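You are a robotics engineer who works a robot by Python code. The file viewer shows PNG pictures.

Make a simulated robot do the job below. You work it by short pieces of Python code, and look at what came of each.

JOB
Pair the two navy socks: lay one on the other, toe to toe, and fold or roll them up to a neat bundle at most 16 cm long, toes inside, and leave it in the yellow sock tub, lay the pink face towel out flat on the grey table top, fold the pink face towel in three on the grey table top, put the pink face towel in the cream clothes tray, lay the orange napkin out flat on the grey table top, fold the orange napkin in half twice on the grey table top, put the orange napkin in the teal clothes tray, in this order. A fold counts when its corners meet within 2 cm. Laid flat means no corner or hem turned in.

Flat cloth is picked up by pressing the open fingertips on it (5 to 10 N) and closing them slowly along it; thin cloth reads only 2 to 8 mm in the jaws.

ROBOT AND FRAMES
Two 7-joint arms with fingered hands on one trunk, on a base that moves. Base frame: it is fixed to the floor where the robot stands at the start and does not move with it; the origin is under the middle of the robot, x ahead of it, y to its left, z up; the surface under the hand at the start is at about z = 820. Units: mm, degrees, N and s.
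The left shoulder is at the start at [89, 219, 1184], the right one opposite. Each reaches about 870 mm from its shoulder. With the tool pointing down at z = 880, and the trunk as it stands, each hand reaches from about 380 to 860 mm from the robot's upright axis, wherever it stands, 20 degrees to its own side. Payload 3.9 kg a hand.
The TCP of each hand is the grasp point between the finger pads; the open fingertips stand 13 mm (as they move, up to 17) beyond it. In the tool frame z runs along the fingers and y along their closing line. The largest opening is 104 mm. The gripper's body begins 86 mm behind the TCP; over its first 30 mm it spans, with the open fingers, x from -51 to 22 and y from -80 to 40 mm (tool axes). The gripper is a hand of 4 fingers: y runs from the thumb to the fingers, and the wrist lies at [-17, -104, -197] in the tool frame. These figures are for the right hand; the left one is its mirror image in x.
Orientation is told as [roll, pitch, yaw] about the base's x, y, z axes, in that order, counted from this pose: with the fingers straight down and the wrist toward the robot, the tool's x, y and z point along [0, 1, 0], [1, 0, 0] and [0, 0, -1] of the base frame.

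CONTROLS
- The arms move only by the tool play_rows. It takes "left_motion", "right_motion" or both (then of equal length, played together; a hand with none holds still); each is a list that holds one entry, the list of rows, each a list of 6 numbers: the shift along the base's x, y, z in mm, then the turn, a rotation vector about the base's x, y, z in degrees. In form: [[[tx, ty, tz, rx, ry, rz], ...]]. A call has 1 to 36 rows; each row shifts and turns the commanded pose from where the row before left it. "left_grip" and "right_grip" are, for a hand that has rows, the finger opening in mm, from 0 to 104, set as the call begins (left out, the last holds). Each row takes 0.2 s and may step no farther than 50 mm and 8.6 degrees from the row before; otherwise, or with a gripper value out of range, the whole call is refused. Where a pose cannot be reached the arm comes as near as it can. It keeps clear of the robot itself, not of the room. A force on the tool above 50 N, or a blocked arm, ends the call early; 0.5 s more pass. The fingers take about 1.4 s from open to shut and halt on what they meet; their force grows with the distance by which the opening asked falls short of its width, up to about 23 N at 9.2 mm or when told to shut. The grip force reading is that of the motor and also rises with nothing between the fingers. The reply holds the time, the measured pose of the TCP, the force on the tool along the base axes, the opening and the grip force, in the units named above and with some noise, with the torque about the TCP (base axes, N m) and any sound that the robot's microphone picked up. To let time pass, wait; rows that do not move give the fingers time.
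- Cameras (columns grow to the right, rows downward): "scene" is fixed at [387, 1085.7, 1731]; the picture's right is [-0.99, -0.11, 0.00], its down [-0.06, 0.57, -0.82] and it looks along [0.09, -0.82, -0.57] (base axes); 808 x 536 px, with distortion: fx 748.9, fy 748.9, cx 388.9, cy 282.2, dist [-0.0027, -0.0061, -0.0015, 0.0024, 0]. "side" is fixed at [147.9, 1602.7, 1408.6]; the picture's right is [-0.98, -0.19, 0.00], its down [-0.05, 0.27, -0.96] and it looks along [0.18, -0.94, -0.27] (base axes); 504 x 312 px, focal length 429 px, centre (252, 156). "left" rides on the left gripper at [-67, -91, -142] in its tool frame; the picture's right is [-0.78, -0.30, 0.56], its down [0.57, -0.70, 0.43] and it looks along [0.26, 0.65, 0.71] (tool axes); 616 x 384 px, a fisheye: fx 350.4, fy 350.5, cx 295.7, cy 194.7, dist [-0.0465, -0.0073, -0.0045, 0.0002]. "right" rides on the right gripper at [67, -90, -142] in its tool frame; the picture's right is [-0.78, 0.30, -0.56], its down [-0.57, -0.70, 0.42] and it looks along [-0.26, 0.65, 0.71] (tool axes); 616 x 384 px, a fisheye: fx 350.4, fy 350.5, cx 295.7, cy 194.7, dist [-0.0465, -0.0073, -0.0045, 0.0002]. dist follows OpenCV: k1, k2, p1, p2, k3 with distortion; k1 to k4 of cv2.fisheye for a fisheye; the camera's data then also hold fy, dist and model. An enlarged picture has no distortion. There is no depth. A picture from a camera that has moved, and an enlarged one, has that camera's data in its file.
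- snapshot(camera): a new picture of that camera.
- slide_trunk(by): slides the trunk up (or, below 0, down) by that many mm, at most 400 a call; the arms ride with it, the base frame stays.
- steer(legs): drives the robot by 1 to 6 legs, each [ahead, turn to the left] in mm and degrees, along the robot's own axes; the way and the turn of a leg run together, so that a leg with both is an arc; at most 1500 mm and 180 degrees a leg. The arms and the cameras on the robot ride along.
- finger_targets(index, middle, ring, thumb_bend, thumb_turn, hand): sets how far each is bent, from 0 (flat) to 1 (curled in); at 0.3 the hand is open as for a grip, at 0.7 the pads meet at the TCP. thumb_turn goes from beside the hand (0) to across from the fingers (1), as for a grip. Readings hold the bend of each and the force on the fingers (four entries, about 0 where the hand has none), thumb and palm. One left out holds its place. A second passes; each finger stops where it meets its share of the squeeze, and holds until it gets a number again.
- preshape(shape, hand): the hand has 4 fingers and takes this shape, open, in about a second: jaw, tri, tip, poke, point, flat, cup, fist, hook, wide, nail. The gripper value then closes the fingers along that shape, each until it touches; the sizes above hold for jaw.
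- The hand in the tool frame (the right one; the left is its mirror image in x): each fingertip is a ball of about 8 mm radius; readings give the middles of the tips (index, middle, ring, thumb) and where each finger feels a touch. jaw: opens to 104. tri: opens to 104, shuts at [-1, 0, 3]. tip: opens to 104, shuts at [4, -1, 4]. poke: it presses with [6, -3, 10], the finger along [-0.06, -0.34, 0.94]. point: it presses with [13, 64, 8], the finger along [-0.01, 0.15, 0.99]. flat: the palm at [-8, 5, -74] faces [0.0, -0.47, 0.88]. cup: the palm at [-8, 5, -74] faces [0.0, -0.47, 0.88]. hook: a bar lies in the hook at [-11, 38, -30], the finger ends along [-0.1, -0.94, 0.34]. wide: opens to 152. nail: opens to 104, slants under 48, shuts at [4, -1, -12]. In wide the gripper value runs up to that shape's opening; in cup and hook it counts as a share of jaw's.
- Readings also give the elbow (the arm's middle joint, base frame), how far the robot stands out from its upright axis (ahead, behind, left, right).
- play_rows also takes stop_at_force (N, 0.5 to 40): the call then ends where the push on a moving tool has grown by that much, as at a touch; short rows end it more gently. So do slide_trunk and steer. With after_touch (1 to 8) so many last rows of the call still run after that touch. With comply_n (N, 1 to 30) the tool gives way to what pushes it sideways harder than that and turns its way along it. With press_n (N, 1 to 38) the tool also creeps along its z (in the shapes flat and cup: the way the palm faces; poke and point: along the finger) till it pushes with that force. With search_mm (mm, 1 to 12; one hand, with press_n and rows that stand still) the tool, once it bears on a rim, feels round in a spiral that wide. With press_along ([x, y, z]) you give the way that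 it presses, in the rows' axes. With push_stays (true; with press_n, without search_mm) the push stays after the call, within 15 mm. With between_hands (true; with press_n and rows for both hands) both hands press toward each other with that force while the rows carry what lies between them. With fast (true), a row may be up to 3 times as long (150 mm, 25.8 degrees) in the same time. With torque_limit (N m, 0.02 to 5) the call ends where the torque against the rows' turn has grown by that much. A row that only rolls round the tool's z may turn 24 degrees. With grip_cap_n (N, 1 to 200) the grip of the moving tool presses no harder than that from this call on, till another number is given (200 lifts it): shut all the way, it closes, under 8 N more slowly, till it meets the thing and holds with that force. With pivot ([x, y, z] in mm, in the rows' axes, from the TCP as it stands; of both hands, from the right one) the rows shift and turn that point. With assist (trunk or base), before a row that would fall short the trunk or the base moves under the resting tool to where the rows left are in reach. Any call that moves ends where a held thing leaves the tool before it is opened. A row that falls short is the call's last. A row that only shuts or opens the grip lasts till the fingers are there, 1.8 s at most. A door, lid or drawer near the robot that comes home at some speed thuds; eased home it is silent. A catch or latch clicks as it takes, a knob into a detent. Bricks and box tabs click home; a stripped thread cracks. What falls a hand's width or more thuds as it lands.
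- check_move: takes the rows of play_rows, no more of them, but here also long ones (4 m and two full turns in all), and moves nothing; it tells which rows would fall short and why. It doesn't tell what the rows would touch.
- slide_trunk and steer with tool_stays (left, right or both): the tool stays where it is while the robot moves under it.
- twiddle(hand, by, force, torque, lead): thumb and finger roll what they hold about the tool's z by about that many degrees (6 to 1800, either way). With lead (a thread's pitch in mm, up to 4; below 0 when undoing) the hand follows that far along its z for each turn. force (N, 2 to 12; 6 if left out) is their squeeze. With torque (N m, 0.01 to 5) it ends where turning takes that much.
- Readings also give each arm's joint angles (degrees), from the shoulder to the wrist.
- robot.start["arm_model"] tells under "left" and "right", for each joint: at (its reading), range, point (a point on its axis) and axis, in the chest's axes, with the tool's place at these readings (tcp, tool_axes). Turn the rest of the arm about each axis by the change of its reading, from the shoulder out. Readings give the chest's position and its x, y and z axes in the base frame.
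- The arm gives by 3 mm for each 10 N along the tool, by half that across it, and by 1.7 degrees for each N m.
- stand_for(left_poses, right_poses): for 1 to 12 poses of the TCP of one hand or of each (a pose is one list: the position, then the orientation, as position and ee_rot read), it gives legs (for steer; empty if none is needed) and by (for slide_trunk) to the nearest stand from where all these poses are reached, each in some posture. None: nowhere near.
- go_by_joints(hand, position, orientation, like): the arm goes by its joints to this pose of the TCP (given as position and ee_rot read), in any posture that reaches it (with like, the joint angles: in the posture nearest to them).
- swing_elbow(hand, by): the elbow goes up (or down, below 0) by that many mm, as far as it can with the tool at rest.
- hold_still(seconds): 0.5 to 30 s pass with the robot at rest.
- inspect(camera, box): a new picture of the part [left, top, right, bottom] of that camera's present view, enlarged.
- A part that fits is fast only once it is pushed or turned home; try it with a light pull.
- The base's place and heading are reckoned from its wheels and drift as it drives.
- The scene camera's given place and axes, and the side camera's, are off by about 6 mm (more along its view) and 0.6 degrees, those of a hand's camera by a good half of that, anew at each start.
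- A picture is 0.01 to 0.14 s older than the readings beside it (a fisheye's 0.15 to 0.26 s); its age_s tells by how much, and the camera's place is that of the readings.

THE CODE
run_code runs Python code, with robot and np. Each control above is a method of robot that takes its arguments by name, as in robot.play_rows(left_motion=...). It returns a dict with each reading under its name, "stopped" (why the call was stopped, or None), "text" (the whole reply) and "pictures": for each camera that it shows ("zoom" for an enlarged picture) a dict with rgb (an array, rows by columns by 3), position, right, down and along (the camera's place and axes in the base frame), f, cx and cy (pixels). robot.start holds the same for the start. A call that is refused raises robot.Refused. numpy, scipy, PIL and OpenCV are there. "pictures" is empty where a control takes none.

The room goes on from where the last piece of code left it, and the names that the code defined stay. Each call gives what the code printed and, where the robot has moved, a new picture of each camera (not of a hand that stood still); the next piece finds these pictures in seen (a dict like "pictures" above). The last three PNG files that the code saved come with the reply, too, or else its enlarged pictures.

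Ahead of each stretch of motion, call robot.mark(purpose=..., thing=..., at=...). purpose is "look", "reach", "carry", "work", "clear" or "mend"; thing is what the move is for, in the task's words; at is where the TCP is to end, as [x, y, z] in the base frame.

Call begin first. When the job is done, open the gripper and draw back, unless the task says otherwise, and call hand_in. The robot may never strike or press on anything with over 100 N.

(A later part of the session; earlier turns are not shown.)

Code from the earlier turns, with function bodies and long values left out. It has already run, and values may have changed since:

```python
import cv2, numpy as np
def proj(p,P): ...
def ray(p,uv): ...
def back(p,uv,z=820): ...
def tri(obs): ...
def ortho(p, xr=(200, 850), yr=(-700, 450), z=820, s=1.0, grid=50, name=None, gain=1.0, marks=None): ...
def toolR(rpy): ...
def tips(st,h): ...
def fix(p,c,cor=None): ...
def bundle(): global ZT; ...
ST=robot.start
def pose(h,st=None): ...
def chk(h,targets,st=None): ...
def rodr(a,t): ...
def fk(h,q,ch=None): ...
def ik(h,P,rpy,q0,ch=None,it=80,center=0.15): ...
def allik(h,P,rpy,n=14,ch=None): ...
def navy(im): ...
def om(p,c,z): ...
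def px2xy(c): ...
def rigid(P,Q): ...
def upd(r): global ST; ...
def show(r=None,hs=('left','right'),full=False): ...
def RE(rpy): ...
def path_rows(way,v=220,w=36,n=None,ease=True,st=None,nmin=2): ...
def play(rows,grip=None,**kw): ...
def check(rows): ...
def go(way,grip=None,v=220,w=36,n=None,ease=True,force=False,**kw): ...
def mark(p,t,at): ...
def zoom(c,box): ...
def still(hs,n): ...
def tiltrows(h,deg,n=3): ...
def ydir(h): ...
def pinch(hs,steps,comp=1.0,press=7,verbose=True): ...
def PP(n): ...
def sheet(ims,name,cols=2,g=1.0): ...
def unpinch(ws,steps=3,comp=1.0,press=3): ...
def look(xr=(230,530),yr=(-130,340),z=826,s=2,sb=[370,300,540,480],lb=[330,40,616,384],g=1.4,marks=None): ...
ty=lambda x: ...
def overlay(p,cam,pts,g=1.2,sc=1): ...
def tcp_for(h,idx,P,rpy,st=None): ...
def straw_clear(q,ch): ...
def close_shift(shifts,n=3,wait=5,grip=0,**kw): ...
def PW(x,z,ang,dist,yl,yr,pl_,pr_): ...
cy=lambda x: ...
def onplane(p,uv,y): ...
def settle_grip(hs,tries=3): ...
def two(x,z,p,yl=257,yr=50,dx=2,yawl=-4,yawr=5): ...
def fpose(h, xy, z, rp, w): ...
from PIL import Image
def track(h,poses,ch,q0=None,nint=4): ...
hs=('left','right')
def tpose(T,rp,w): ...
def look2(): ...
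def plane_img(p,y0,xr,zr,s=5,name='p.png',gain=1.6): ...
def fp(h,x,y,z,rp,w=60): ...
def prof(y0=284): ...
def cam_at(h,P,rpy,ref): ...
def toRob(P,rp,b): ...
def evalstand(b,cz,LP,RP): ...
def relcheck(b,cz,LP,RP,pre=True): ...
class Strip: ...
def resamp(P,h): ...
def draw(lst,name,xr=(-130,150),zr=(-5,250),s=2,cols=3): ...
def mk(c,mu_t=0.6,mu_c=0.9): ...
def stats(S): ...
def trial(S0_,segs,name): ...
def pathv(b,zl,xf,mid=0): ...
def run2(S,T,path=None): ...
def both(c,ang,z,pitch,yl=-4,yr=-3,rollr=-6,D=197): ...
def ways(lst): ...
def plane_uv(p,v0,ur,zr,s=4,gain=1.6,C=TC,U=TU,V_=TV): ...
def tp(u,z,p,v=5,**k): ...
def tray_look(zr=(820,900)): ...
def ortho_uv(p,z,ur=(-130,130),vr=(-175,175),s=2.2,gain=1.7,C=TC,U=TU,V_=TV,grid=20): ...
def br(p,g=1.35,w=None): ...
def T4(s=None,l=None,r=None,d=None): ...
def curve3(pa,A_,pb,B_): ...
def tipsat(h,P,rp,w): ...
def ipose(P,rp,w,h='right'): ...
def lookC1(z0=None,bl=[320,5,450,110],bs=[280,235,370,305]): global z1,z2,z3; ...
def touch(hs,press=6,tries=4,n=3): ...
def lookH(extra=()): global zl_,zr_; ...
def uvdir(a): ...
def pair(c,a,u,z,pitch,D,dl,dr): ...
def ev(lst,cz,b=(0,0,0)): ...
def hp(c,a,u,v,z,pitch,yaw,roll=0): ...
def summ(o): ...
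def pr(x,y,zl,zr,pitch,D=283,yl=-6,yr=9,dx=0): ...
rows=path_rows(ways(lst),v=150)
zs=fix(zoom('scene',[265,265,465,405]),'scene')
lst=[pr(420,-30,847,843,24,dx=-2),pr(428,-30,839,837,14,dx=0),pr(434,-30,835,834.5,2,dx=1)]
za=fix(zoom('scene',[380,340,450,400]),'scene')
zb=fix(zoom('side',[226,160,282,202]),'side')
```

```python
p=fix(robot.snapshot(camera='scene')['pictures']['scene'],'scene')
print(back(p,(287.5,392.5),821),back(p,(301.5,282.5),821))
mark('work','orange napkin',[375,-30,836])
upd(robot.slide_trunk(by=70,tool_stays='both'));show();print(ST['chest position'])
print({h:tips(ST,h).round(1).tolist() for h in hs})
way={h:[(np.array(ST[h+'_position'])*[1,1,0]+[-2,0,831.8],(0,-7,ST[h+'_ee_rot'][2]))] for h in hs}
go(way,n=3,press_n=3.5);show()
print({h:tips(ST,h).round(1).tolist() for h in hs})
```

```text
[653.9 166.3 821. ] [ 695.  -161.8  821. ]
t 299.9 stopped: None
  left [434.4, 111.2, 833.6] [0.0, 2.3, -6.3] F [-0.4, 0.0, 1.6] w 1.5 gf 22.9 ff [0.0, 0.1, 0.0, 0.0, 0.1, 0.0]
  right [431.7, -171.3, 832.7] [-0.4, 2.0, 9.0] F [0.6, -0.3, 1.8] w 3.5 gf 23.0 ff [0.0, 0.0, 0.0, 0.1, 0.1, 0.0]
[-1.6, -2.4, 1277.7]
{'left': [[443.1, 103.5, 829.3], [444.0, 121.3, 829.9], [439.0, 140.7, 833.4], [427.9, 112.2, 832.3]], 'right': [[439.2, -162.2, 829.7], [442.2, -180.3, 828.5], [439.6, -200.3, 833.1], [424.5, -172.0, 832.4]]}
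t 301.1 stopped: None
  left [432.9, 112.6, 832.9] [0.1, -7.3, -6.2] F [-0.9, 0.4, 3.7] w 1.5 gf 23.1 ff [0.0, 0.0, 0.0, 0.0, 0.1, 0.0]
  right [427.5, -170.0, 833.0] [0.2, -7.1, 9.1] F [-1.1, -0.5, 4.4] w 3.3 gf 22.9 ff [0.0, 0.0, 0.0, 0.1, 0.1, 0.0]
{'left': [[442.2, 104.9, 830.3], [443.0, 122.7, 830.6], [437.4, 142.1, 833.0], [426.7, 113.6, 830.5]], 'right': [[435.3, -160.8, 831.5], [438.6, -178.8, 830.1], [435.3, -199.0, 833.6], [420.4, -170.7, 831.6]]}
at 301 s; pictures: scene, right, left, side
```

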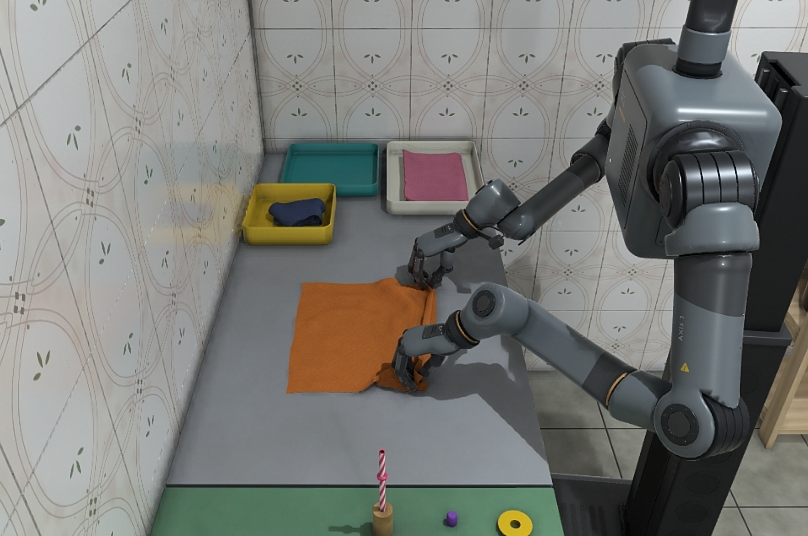

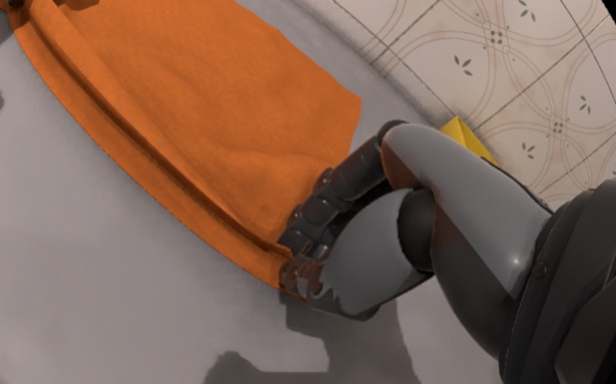

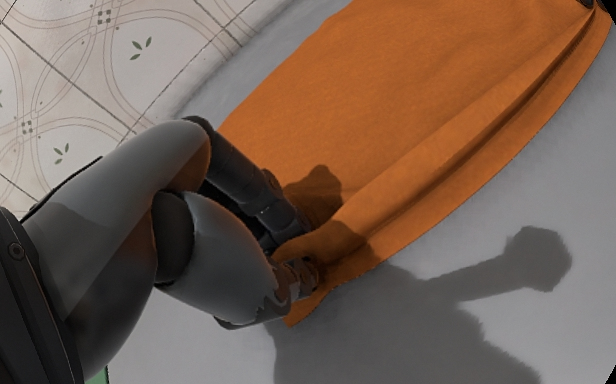

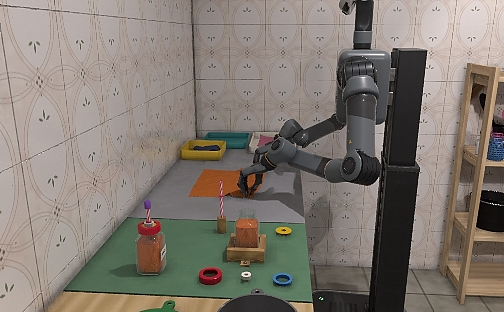

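```python
def lin(d,n): return np.tile(np.r_[np.array(d,float)/n,0,0,0],(n,1))
play({'left':lin((-14,-2,2),3),'right':lin((-9,-1,2),3)},grip={'left':24,'right':24},press_n=4);show()
play({'left':lin((-47,-14,1.5),6),'right':lin((-15,-4,1.5),6)},grip={'left':44,'right':44},press_n=4);show()
print({h:tips(ST,h).round(1).tolist() for h in hs})
lookH([('scene',[270,265,490,405]),('side',[180,150,300,210])])
```

```text
t 302.2 stopped: None
  left [419.3, 110.0, 836.4] [0.0, -7.3, -6.2] F [1.3, -0.3, 4.1] w 28.3 gf 0.1 ff [0.0, 0.0, 0.0, 0.0, 4.0, 0.0]
  right [422.4, -172.1, 836.8] [0.2, -7.1, 9.1] F [2.2, 0.2, 5.2] w 26.3 gf 0.0 ff [0.0, 0.1, 0.1, 0.0, 0.0, 0.2]
t 303.9 stopped: None
  left [372.9, 96.4, 837.1] [0.0, -7.2, -6.3] F [1.4, 1.7, 7.0] w 44.2 gf 0.1 ff [0.1, 0.0, 0.1, 0.0, 4.9, 0.0]
  right [403.7, -176.2, 837.4] [0.1, -6.9, 9.1] F [-0.4, -0.5, 4.1] w 44.1 gf 0.0 ff [0.0, 0.0, 0.0, 0.0, 0.0, 0.1]
{'left': [[401.7, 84.5, 836.6], [404.2, 103.7, 837.0], [406.6, 124.9, 841.5], [343.8, 100.5, 830.3]], 'right': [[430.9, -162.9, 837.2], [436.1, -182.4, 837.3], [438.6, -203.1, 841.6], [373.8, -181.2, 830.9]]}
at 304 s; pictures: scene, right, left, side, a.png, b.png
```

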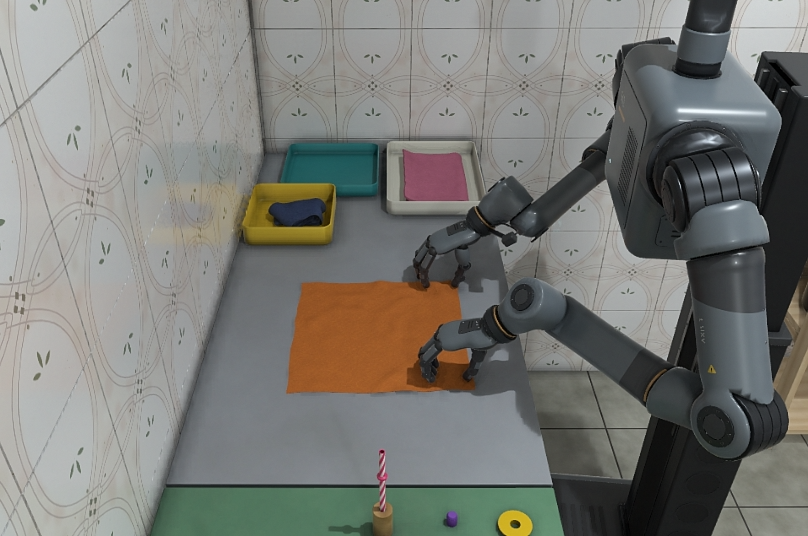

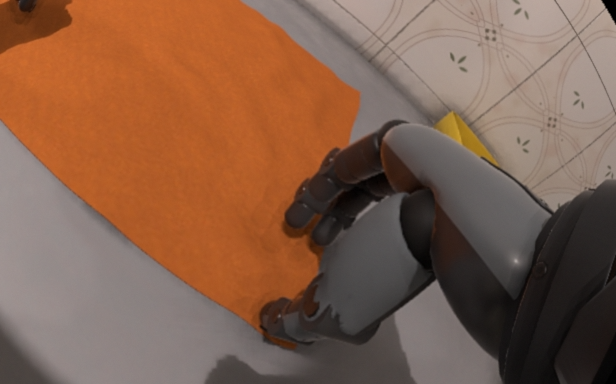

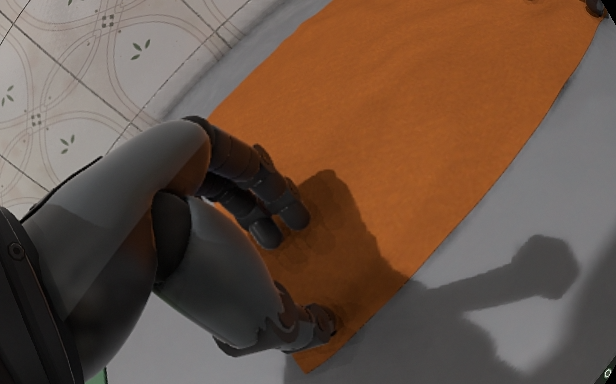

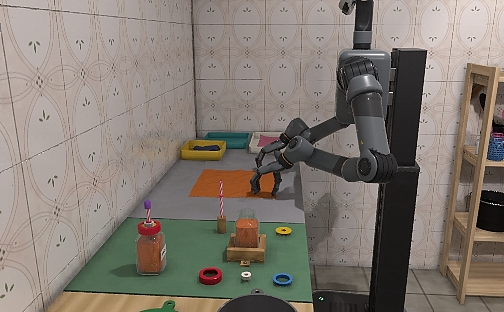

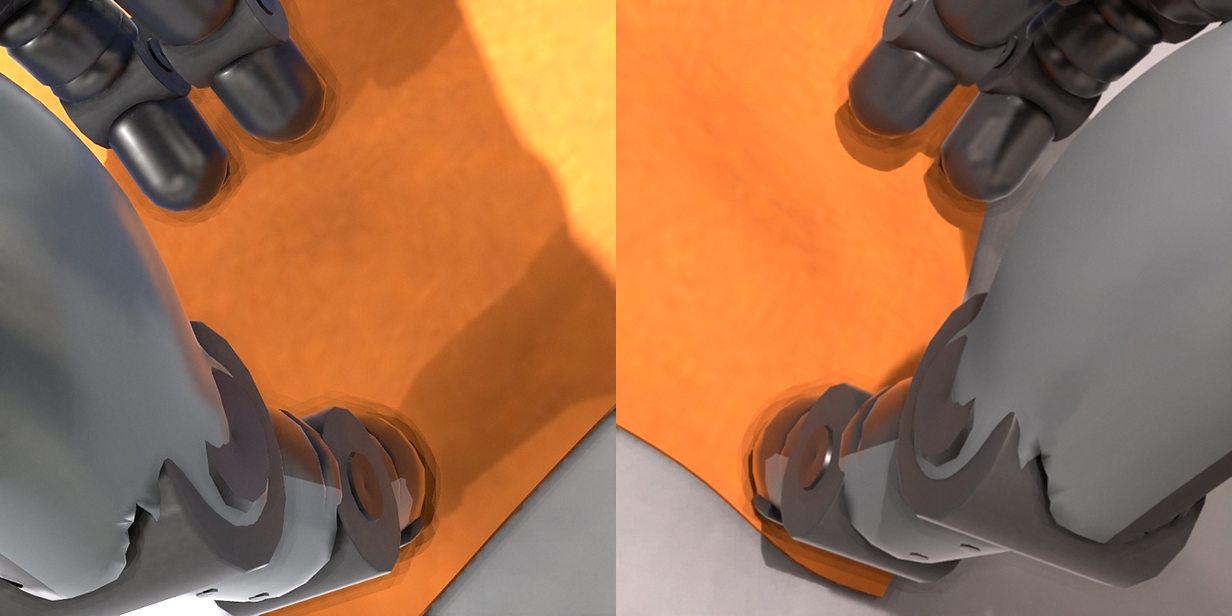

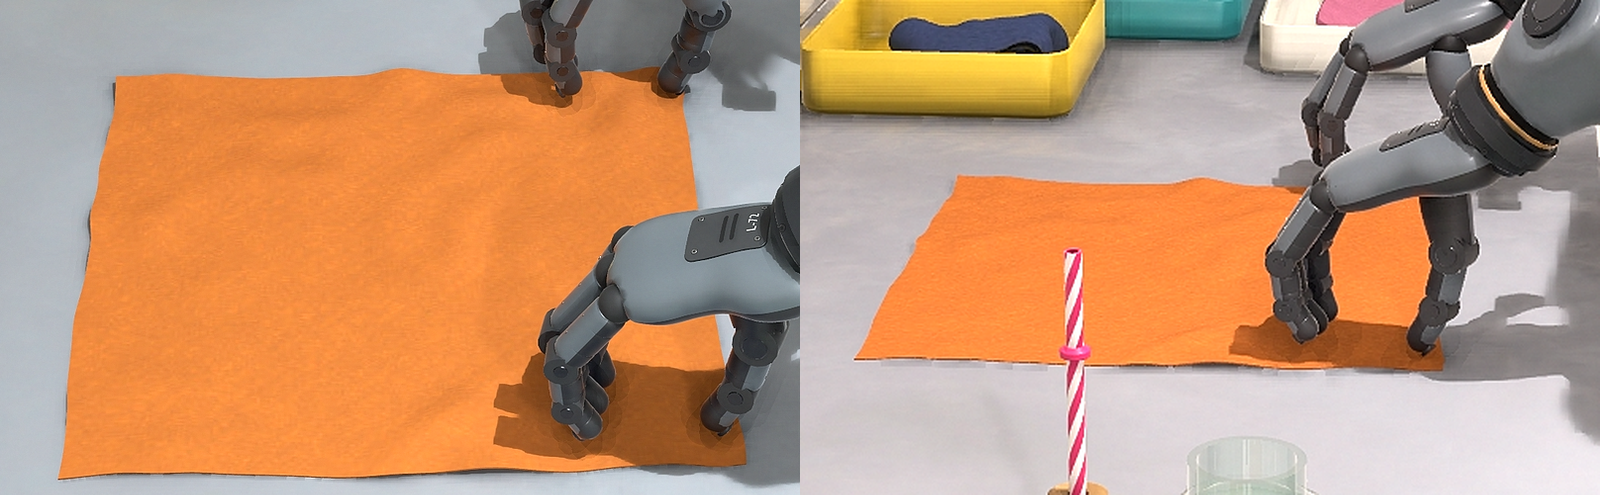

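```python
zs=fix(zoom('scene',[270,265,490,411]),'scene')
ortho(zs,(300,730),(-240,200),821,2.2,50,'a.png',1.4)
a=7;c=np.array([510.,-18.])
f1p=[pair(c,a,0,900,-3,287,0,0),pair(c,a,135,835,0,287,0,0),pair(c,a,0,960,-5,287,0,0),pair(c,a,-125,850,-20,287,0,0)]
def chk(lst):
    rows=path_rows(ways(lst),v=400,w=60,ease=False);ok,t=check(rows);return len(rows['left']),ok,('' if ok else t)
print(summ(ev(f1p,1278)),chk(f1p))
for yl,yr in ((-75,82),(-90,90),(-80,90)):
    f2=[(hp(c,a,-143,170,930,0,-40),hp(c,a,-30,-20,950,0,50))]+[(hp(c,a,-143,v,z,p,a+yl),hp(c,a,-27,v,z,-p,a+yr)) for v,z,p in ((135,835,0),(60,930,0),(0,950,5),(-125,850,20))]
    print('LR',yl,yr,summ(ev(f2,1278)),chk(f2))
    f2=[(hp(c,a,-30,20,950,0,-50),hp(c,a,-143,-170,930,0,40))]+[(hp(c,a,-27,-v,z,-p,a-yr),hp(c,a,-143,-v,z,p,a-yl)) for v,z,p in ((135,835,0),(60,930,0),(0,950,5),(-125,850,20))]
    print('RL',yl,yr,summ(ev(f2,1278)),chk(f2))
```

```text
[(0.0, [25, 45, 17, 24]), (0.0, [25, 54, 17, 22])] (19, True, '')
LR -75 82 [(67.4, [1, 13, 4, 10, 34]), (0.0, [18, 47, 34, 30, 51])] (24, False, "left hand would fall short: row 24 (row 24: the arm would meet the robot's body; short by 19.0 mm and 1.0 degrees; another posture of the arm reaches the last pose; with assist the robot looks for a place from which the rows are in reach)\nleft fingertips at the last pose, as now bent (base frame): [[384.0, -189.0, 833.0], [403.0, -181.0, 834.0], [423.0, -174.0, 837.0], [372.0, -133.0, 855.0]]\nright fingertips at the last pose, as now bent (base frame): [[491.0, -117.0, 854.0], [511.0, -116.0, 855.0], [532.0, -118.0, 858.0], [499.0, -174.0, 835.0]]")
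RL -75 82 [(0.0, [21, 38, 37, 27, 34]), (0.0, [1, 19, 5, 5, 34])] (25, True, '')
LR -90 90 [(67.4, [1, 14, 7, 12, 34]), (0.0, [18, 46, 38, 34, 43])] (26, False, "left hand would fall short: row 26 (row 26: the arm would meet the robot's body; short by 36.0 mm and 3.0 degrees; another posture of the arm reaches the last pose; with assist the robot looks for a place from which the rows are in reach)\nleft fingertips at the last pose, as now bent (base frame): [[377.0, -188.0, 833.0], [396.0, -185.0, 833.0], [417.0, -184.0, 837.0], [379.0, -131.0, 855.0]]\nright fingertips at the last pose, as now bent (base frame): [[487.0, -118.0, 854.0], [507.0, -115.0, 855.0], [528.0, -114.0, 858.0], [503.0, -174.0, 834.0]]")
RL -90 90 [(0.0, [21, 37, 40, 30, 39]), (0.0, [1, 23, 10, 9, 35])] (28, True, '')
LR -80 90 [(67.4, [1, 13, 5, 10, 34]), (0.0, [18, 46, 38, 34, 43])] (26, False, "left hand would fall short: row 26 (row 26: the arm would meet the robot's body; short by 41.0 mm and 3.0 degrees; another posture of the arm reaches the last pose; with assist the robot looks for a place from which the rows are in reach)\nleft fingertips at the last pose, as now bent (base frame): [[381.0, -188.0, 833.0], [401.0, -182.0, 833.0], [421.0, -178.0, 837.0], [375.0, -132.0, 855.0]]\nright fingertips at the last pose, as now bent (base frame): [[487.0, -118.0, 854.0], [507.0, -115.0, 855.0], [528.0, -114.0, 858.0], [503.0, -174.0, 834.0]]")
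RL -80 90 [(0.0, [21, 37, 40, 30, 39]), (0.0, [1, 20, 7, 6, 34])] (26, True, '')
at 304 s; pictures: scene, side, a.png
```

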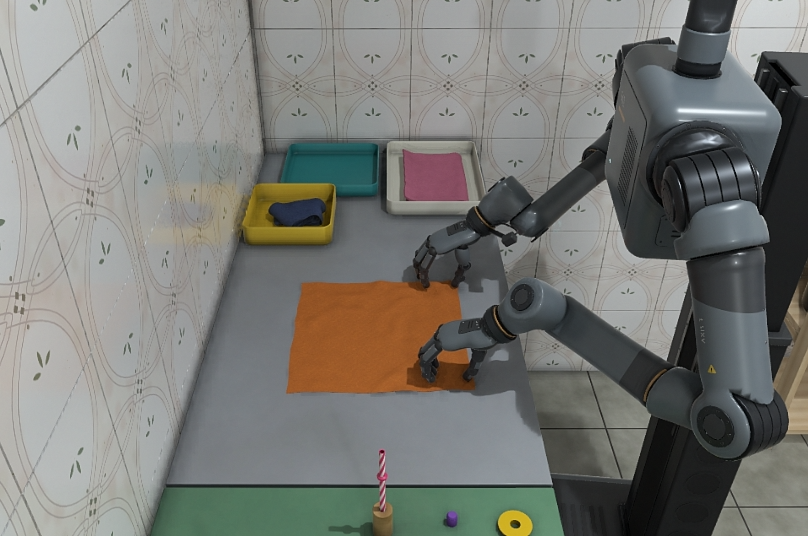

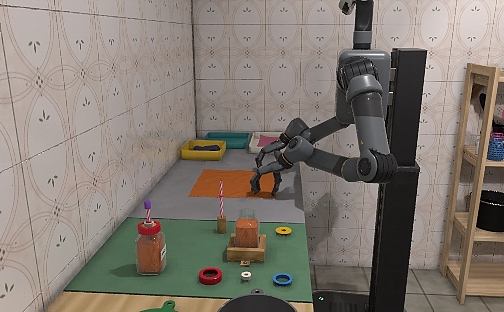

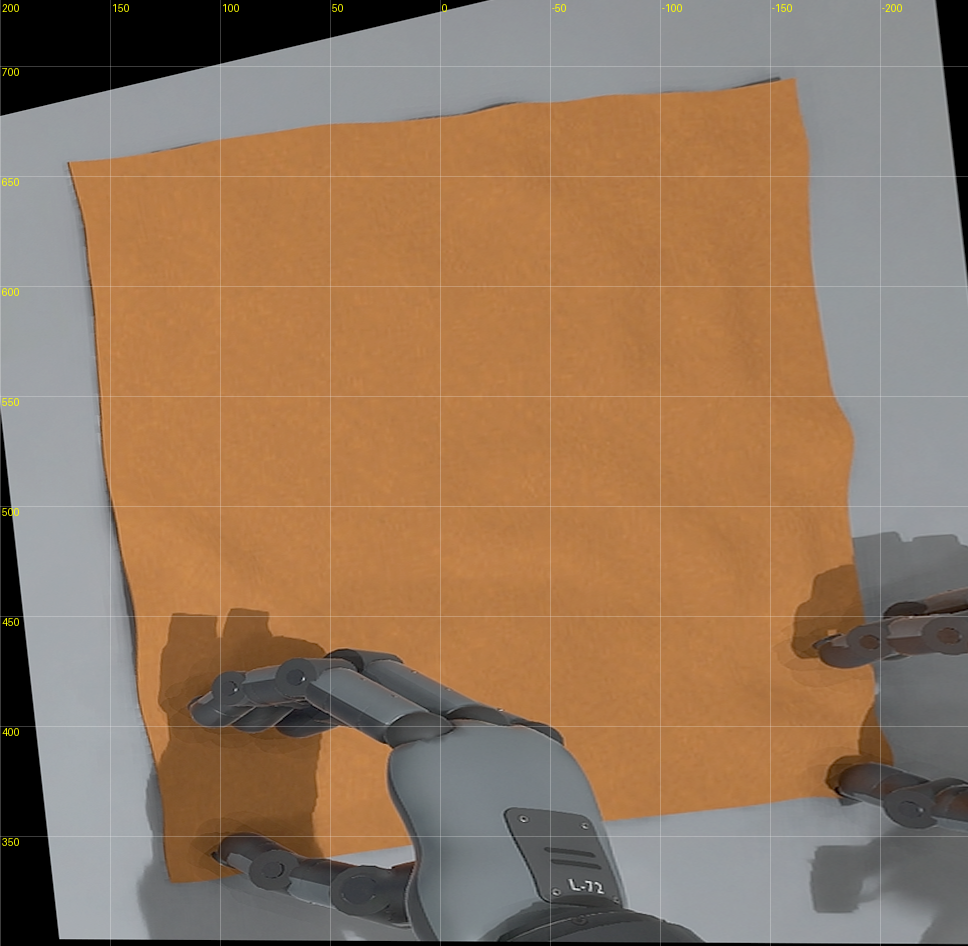

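```python
NFL,NFR,NNL,NNR=map(np.array,((656.,169.),(694.,-161.),(329.,123.),(371.,-205.)))
c=(NFL+NFR+NNL+NNR)/4;a=7.3;print(c)
def chkz(lst,cz):
    dz=ST['chest position'][2]-cz
    l2=[tuple((P+[0,0,dz],rp) for P,rp in x) for x in lst];return chk(l2)
for cz in (1320,1350,1380):
    f1p=[pair(c,a,0,920,-3,287,0,0),pair(c,a,135,835,0,287,0,0),pair(c,a,0,960,-5,287,0,0),pair(c,a,-125,850,-20,287,0,0)]
    print(cz,'f1',summ(ev(f1p,cz)),chkz(f1p,cz))
    yl,yr=-85,88
    f2=[(hp(c,a,-60,60,920,-5,-40),hp(c,a,-143,-150,890,-5,40))]+[(hp(c,a,-27,-v,z,-p,a-yr),hp(c,a,-143,-v,z,p,a-yl)) for v,z,p in ((135,835,0),(60,930,0),(0,950,5),(-125,850,20))]
    print(' RL',summ(ev(f2,cz)),chkz(f2,cz))
    pk=[(hp(c,a,-135,143,835,0,a-20),hp(c,a,-135,27,835,0,a+25)),(hp(c,a,-50,143,1000,-10,a-20),hp(c,a,-50,27,1000,-10,a+25))]
    print(' pick',summ(ev(pk,cz)),chkz([(hp(c,a,-100,143,880,0,a-20),hp(c,a,-100,0,880,0,a+25))]+pk,cz))
```

```text
[512.5 -18.5]
1320 f1 [(0.0, [28, 43, 22, 33]), (0.0, [29, 50, 23, 31])] (19, True, '')
 RL [(0.0, [21, 35, 44, 34, 45]), (0.0, [15, 29, 13, 12, 40])] (25, True, '')
 pick [(0.0, [23, 6]), (0.0, [29, 15])] (19, True, '')
1350 f1 [(0.0, [33, 42, 26, 39]), (0.0, [33, 47, 27, 38])] (19, True, '')
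 RL [(0.0, [25, 32, 48, 37, 51]), (0.0, [21, 10, 15, 17, 3])] (25, True, '')
 pick [(0.0, [29, 10]), (0.0, [35, 19])] (19, True, '')
1380 f1 [(0.0, [37, 40, 31, 46]), (0.0, [38, 44, 32, 41])] (19, True, '')
 RL [(0.0, [30, 28, 51, 41, 58]), (0.0, [26, 18, 26, 28, 8])] (25, True, '')
 pick [(0.0, [35, 14]), (0.0, [41, 23])] (19, True, '')
at 304 s; pictures: scene, side
```

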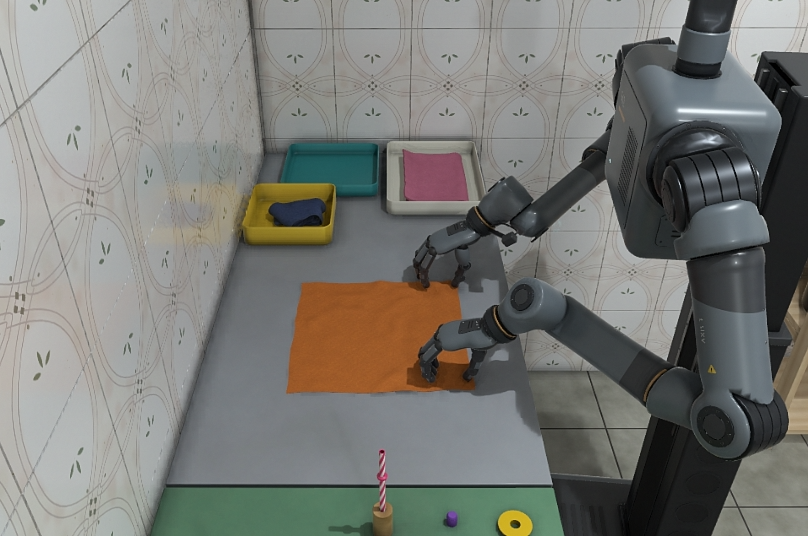

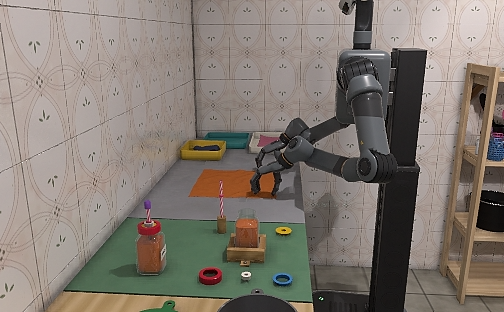

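```python
mark('clear','orange napkin',[388,-40,892])
upd(robot.slide_trunk(by=55));show()
upd(robot.hold_still(seconds=1.0))
zs=fix(zoom('scene',[270,265,490,411]),'scene')
Image.fromarray(br(zs,1.5)).save('c.png')
mark('reach','orange napkin',[648,-1,865])
lst=[pair(c,a,0,900,-4,287,-2,1),pair(c,a,133,866,0,287,0,0)]
go(ways(lst),grip={'left':38,'right':38},v=220);show(full=True);print(ST['chest position'])
zl=fix(zoom('left',[150,110,400,360]),'left');zr=fix(zoom('right',[200,110,450,360]),'right')
ortho(zl,(590,700),(90,200),821,6,10,'a.png',1.5);ortho(zr,(620,730),(-200,-90),821,6,10,'b.png',1.5)
Image.fromarray(np.hstack([np.array(Image.open('a.png')),np.array(Image.open('b.png'))])).save('a.png')
zs=fix(zoom('scene',[270,265,490,411]),'scene');ortho(zs,(300,730),(-240,200),821,2.2,50,'b.png',1.4)
```

```text
t 305.1 stopped: None
  left [371.8, 96.5, 889.2] [0.0, -7.2, -6.2] F [-1.1, 0.1, -0.3] w 44.8 gf 0.0 ff [0.0, 0.1, 0.0, 0.0, 0.1, 0.1]
  right [404.5, -176.1, 889.8] [0.1, -7.0, 9.1] F [-0.1, 0.5, 0.0] w 43.5 gf 0.0 ff [0.0, 0.1, 0.0, 0.0, 0.0, 0.0]
t 308.2 stopped: None
  left [627.2, 137.2, 865.7] [-0.1, 0.2, 7.5] F [0.6, -0.2, 0.5] w 37.8 gf 0.1 ff [0.0, 0.0, 0.0, 0.1, 0.0, 0.0]
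     q [22.9, 20.4, -39.0, 79.1, 1.1, -60.3, 54.2] elbow [207.7, 293.9, 1091.2] tips [[-9.5, 25.9, 4.3], [11.0, 27.1, 4.2], [32.0, 26.9, 0.1], [0.5, -28.3, 2.9]]
  right [662.2, -146.5, 869.1] [0.1, 0.1, 7.4] F [-0.4, -0.4, -0.2] w 38.1 gf 0.1 ff [0.0, 0.0, 0.0, 0.0, 0.1, 0.0]
     q [32.3, 28.2, -47.6, 73.7, 19.2, -48.9, 42.4] elbow [252.3, -324.4, 1125.7] tips [[8.4, 26.2, 4.3], [-10.6, 26.3, 4.4], [-31.3, 27.2, -0.3], [0.0, -28.2, 4.0]]
[-1.3, -1.7, 1334.5]
at 308 s; pictures: scene, right, left, side, c.png, a.png, b.png
```

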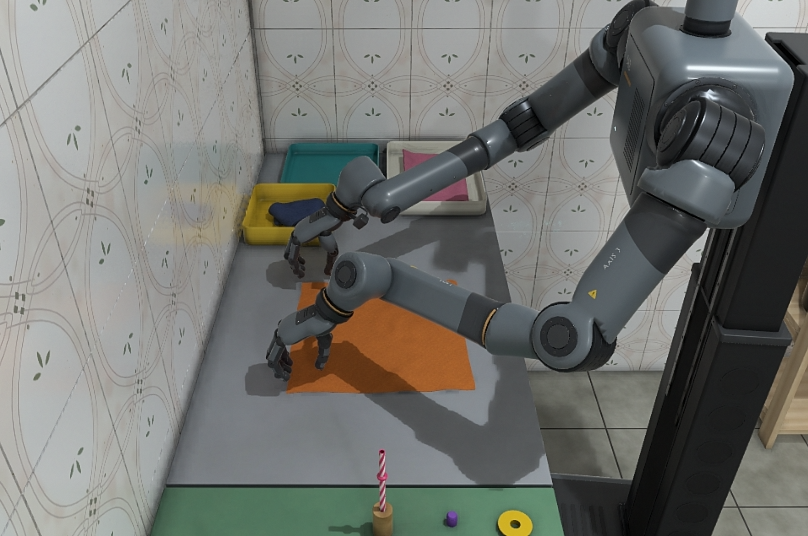

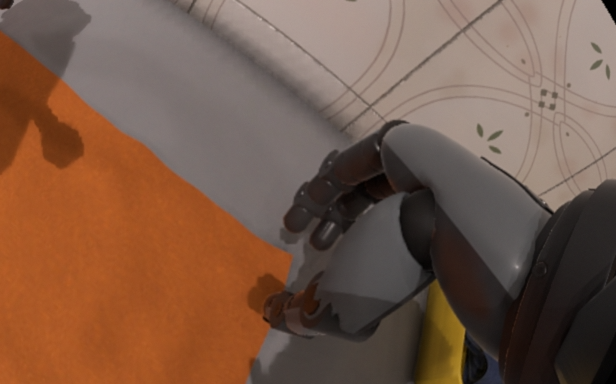

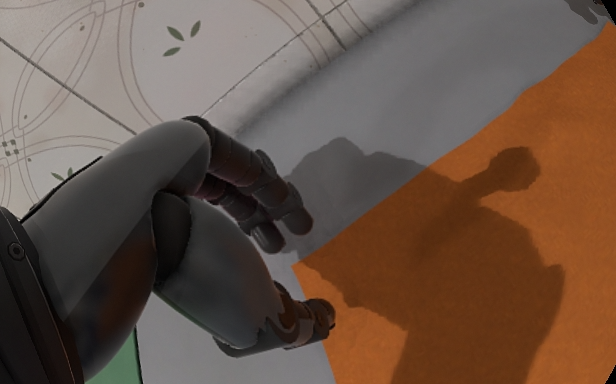

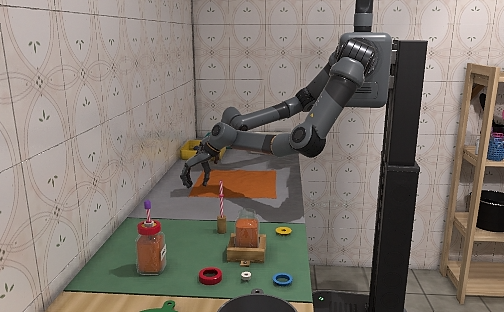

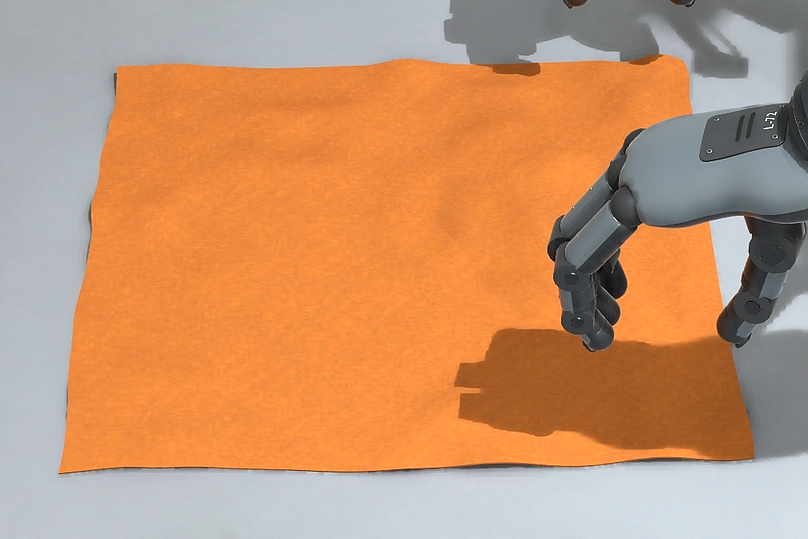

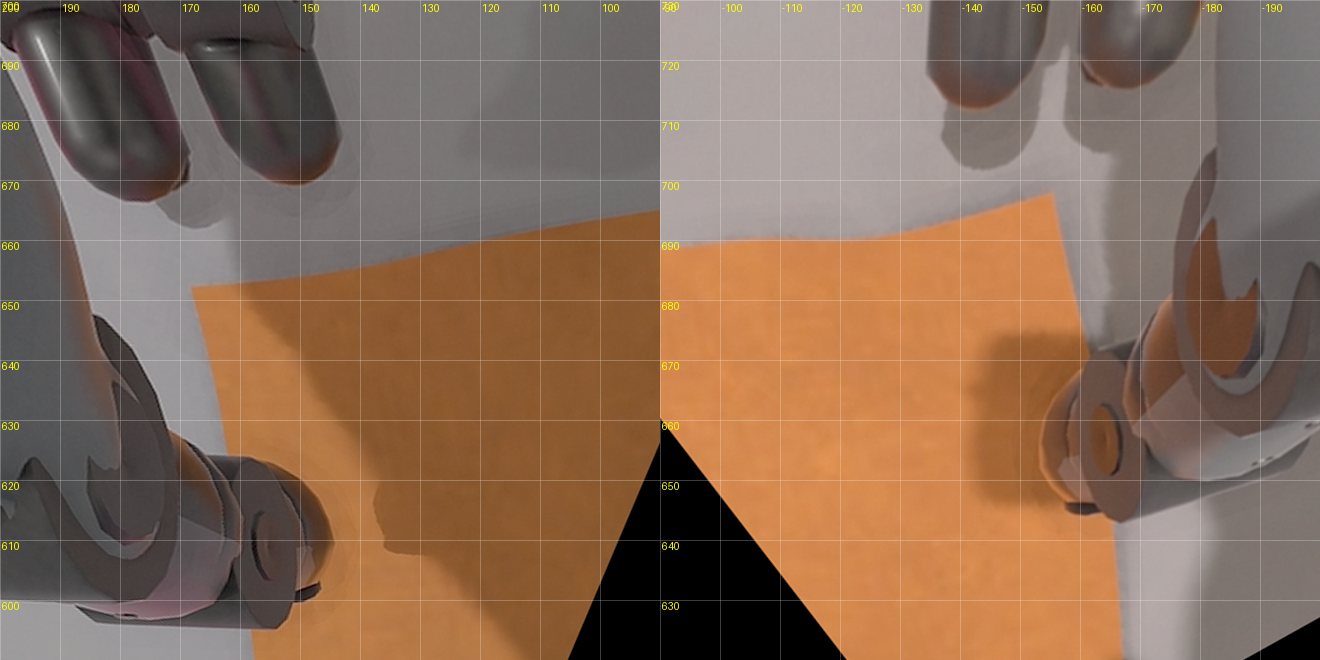

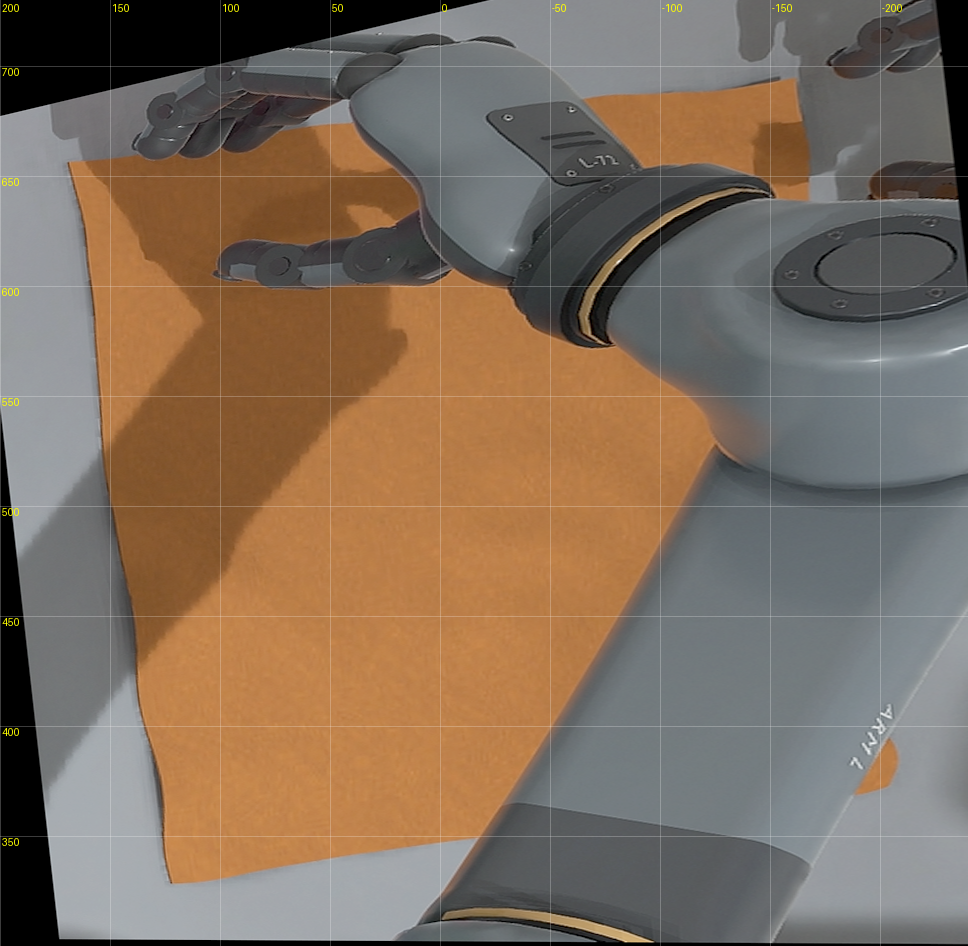

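```python
za=zoom('scene',[432,268,472,295]); zb=zoom('side',[258,160,288,180])
Image.fromarray(br(za,1.5,900)).save('a.png');Image.fromarray(br(zb,1.4,900)).save('b.png')
for h in hs:
    p=fix(seen[h],h);print(h,proj(p,np.r_[NNR,821]),proj(p,np.r_[NNL,821]))
```

```text
left [-10000. -10000.] [-10000. -10000.]
right [-10000. -10000.] [-10000. -10000.]
at 308 s; pictures: a.png, b.png
```

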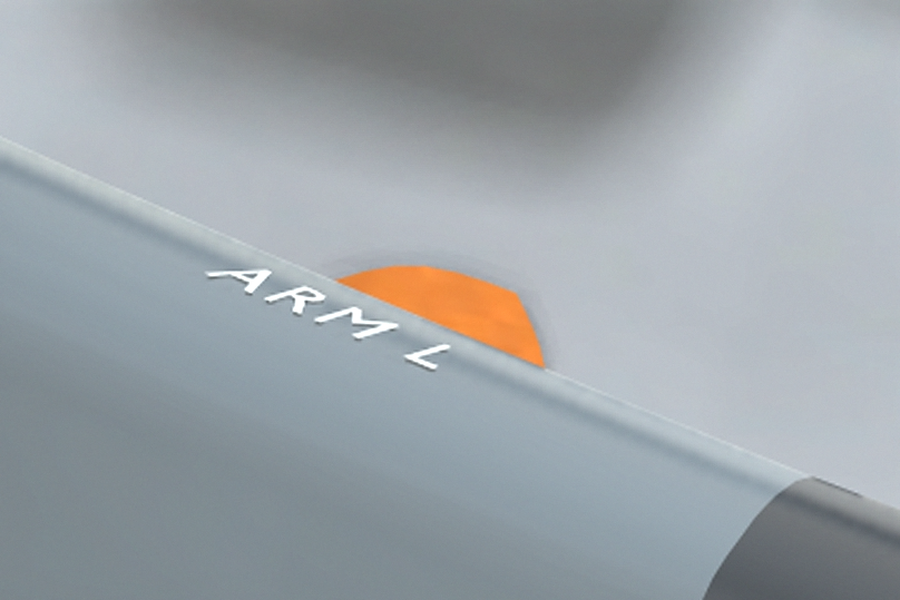

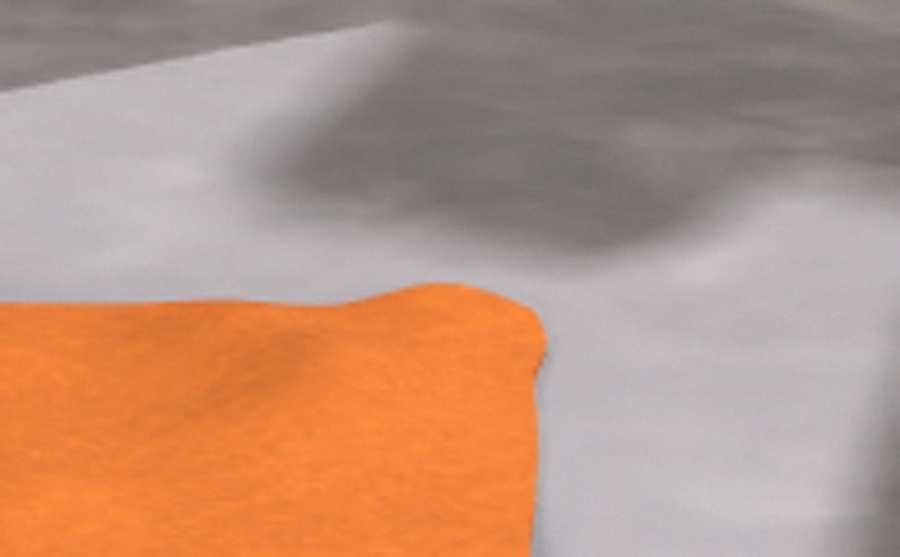

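```python
mark('reach','orange napkin',[641,2,833])
way={'left':[((622.5,142,834),(0,0,7.5))],'right':[((659,-138.5,834),(0,0,7.5))]}
go(way,v=80)
touch(hs,6);show()
print({h:tips(ST,h).round(1).tolist() for h in hs})
lookH()
```

```text
t 310.1 stopped: None
  left [621.5, 143.9, 832.7] [0.3, -0.5, 7.5] F [-0.6, 0.0, 4.5] w 39.6 gf 0.1 ff [0.0, 0.0, 0.0, 0.0, 0.3, 0.1]
  right [657.9, -134.3, 833.2] [0.0, -0.2, 7.4] F [-1.2, -0.5, 4.9] w 38.4 gf 0.0 ff [0.0, 0.0, 0.0, 0.0, 0.1, 0.0]
{'left': [[649.0, 138.3, 828.4], [647.0, 158.4, 828.8], [644.0, 179.1, 833.0], [594.1, 140.6, 830.9]], 'right': [[683.9, -121.7, 829.9], [685.9, -141.7, 828.7], [688.9, -161.8, 833.6], [631.6, -137.9, 829.2]]}
at 310 s; pictures: scene, right, left, side, a.png
```

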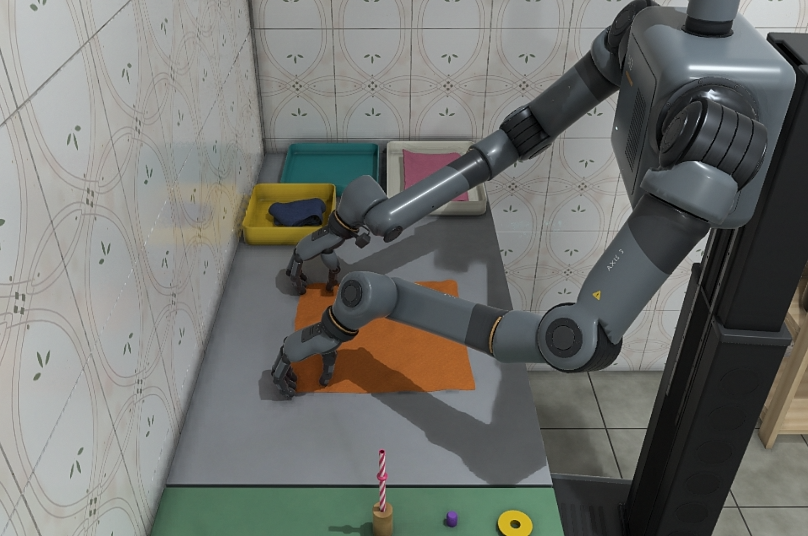

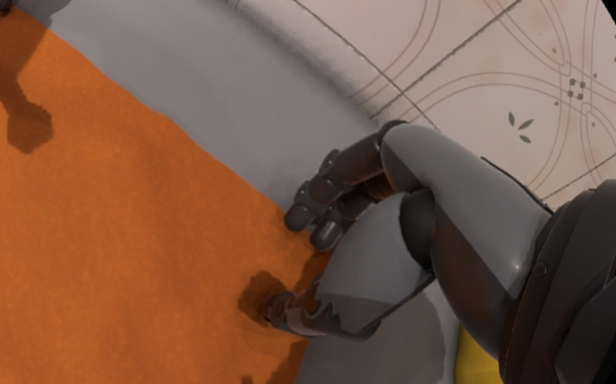

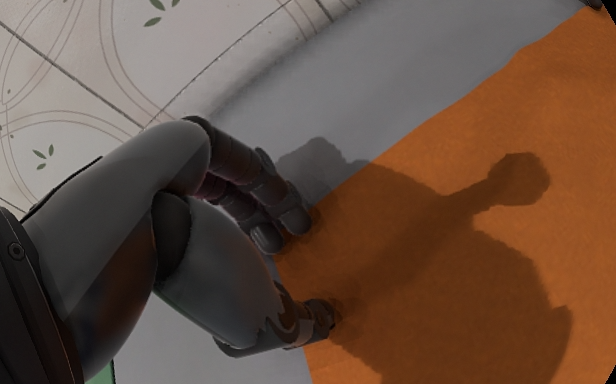

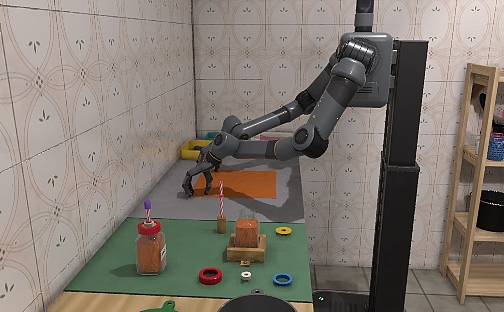

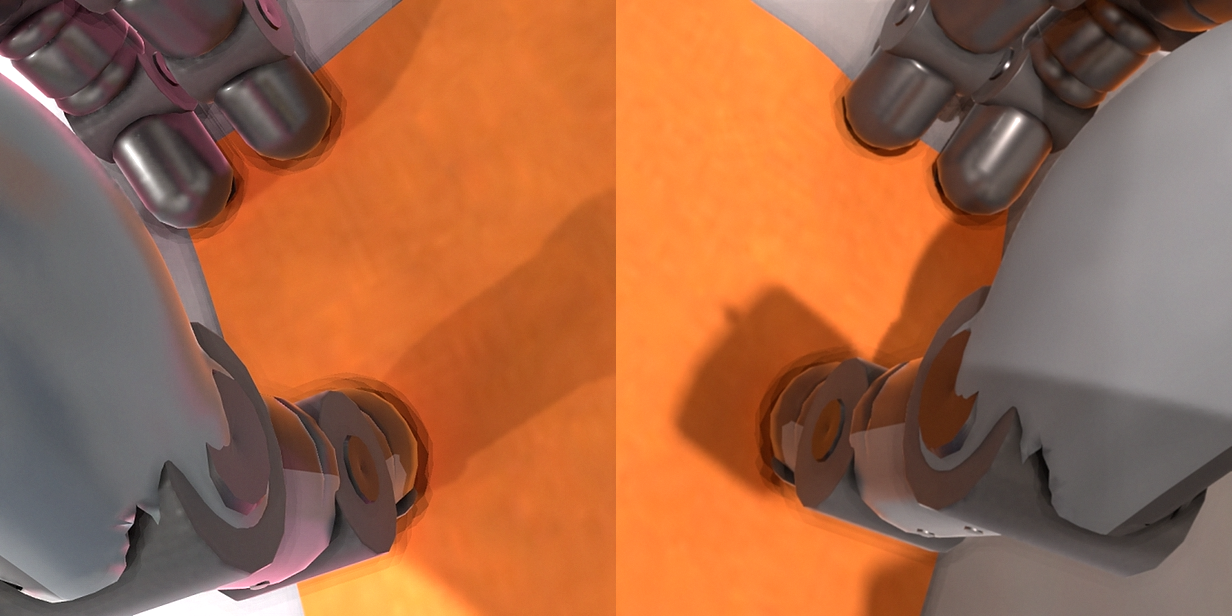

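```python
pinch(hs,[26,13,0],comp=-0.7,press=6.5)
settle_grip(hs);show()
print({h:tips(ST,h).round(1).tolist() for h in hs})
lookH([('scene',[262,350,352,410]),('side',[170,160,230,205])])
```

```text
t 311.0 stopped: None
  left [618.5, 142.9, 832.3] [0.2, -0.5, 7.5] F [0.0, 0.5, 3.7] w 29.3 gf 17.1 ff [0.1, 0.0, 0.1, 0.1, 0.0, 0.1]
  right [654.7, -136.0, 830.9] [0.1, -0.2, 7.4] F [1.0, 0.0, 3.4] w 23.3 gf 0.1 ff [0.1, 0.0, 0.0, 0.1, 0.0, 0.0]
t 311.9 stopped: None
  left [614.3, 142.1, 832.0] [0.2, -0.8, 7.6] F [1.9, 0.3, 9.2] w 10.8 gf 5.5 ff [0.1, 0.0, 0.0, 0.1, 0.0, 0.0]
  right [650.0, -136.7, 831.0] [0.0, -0.3, 7.5] F [-0.7, 0.3, 4.1] w 12.4 gf 5.8 ff [0.0, 0.1, 0.0, 0.1, 0.0, 0.0]
t 313.2 stopped: None
  left [610.4, 141.5, 832.0] [0.2, -0.8, 7.6] F [1.6, -0.6, 7.6] w 3.7 gf 22.6 ff [0.0, 0.1, 0.1, 0.0, 0.0, 0.0]
  right [647.7, -136.6, 831.8] [0.1, -0.5, 7.5] F [1.3, -0.6, 6.5] w 6.9 gf 22.9 ff [0.0, 0.1, 0.0, 0.1, 0.0, 0.0]
t 313.2 stopped: None
  left [610.4, 141.5, 832.0] [0.2, -0.8, 7.6] F [1.6, -0.6, 7.6] w 3.7 gf 22.6 ff [0.0, 0.1, 0.1, 0.0, 0.0, 0.0]
  right [647.7, -136.6, 831.8] [0.1, -0.5, 7.5] F [1.3, -0.6, 6.5] w 6.9 gf 22.9 ff [0.0, 0.1, 0.0, 0.1, 0.0, 0.0]
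{'left': [[621.3, 135.3, 828.6], [616.1, 153.5, 830.4], [610.2, 171.9, 832.4], [606.5, 140.6, 831.7]], 'right': [[655.7, -128.3, 829.6], [662.4, -146.1, 829.2], [658.1, -165.8, 830.3], [643.0, -136.2, 830.3]]}
at 313 s; pictures: scene, right, left, side, a.png, b.png
```

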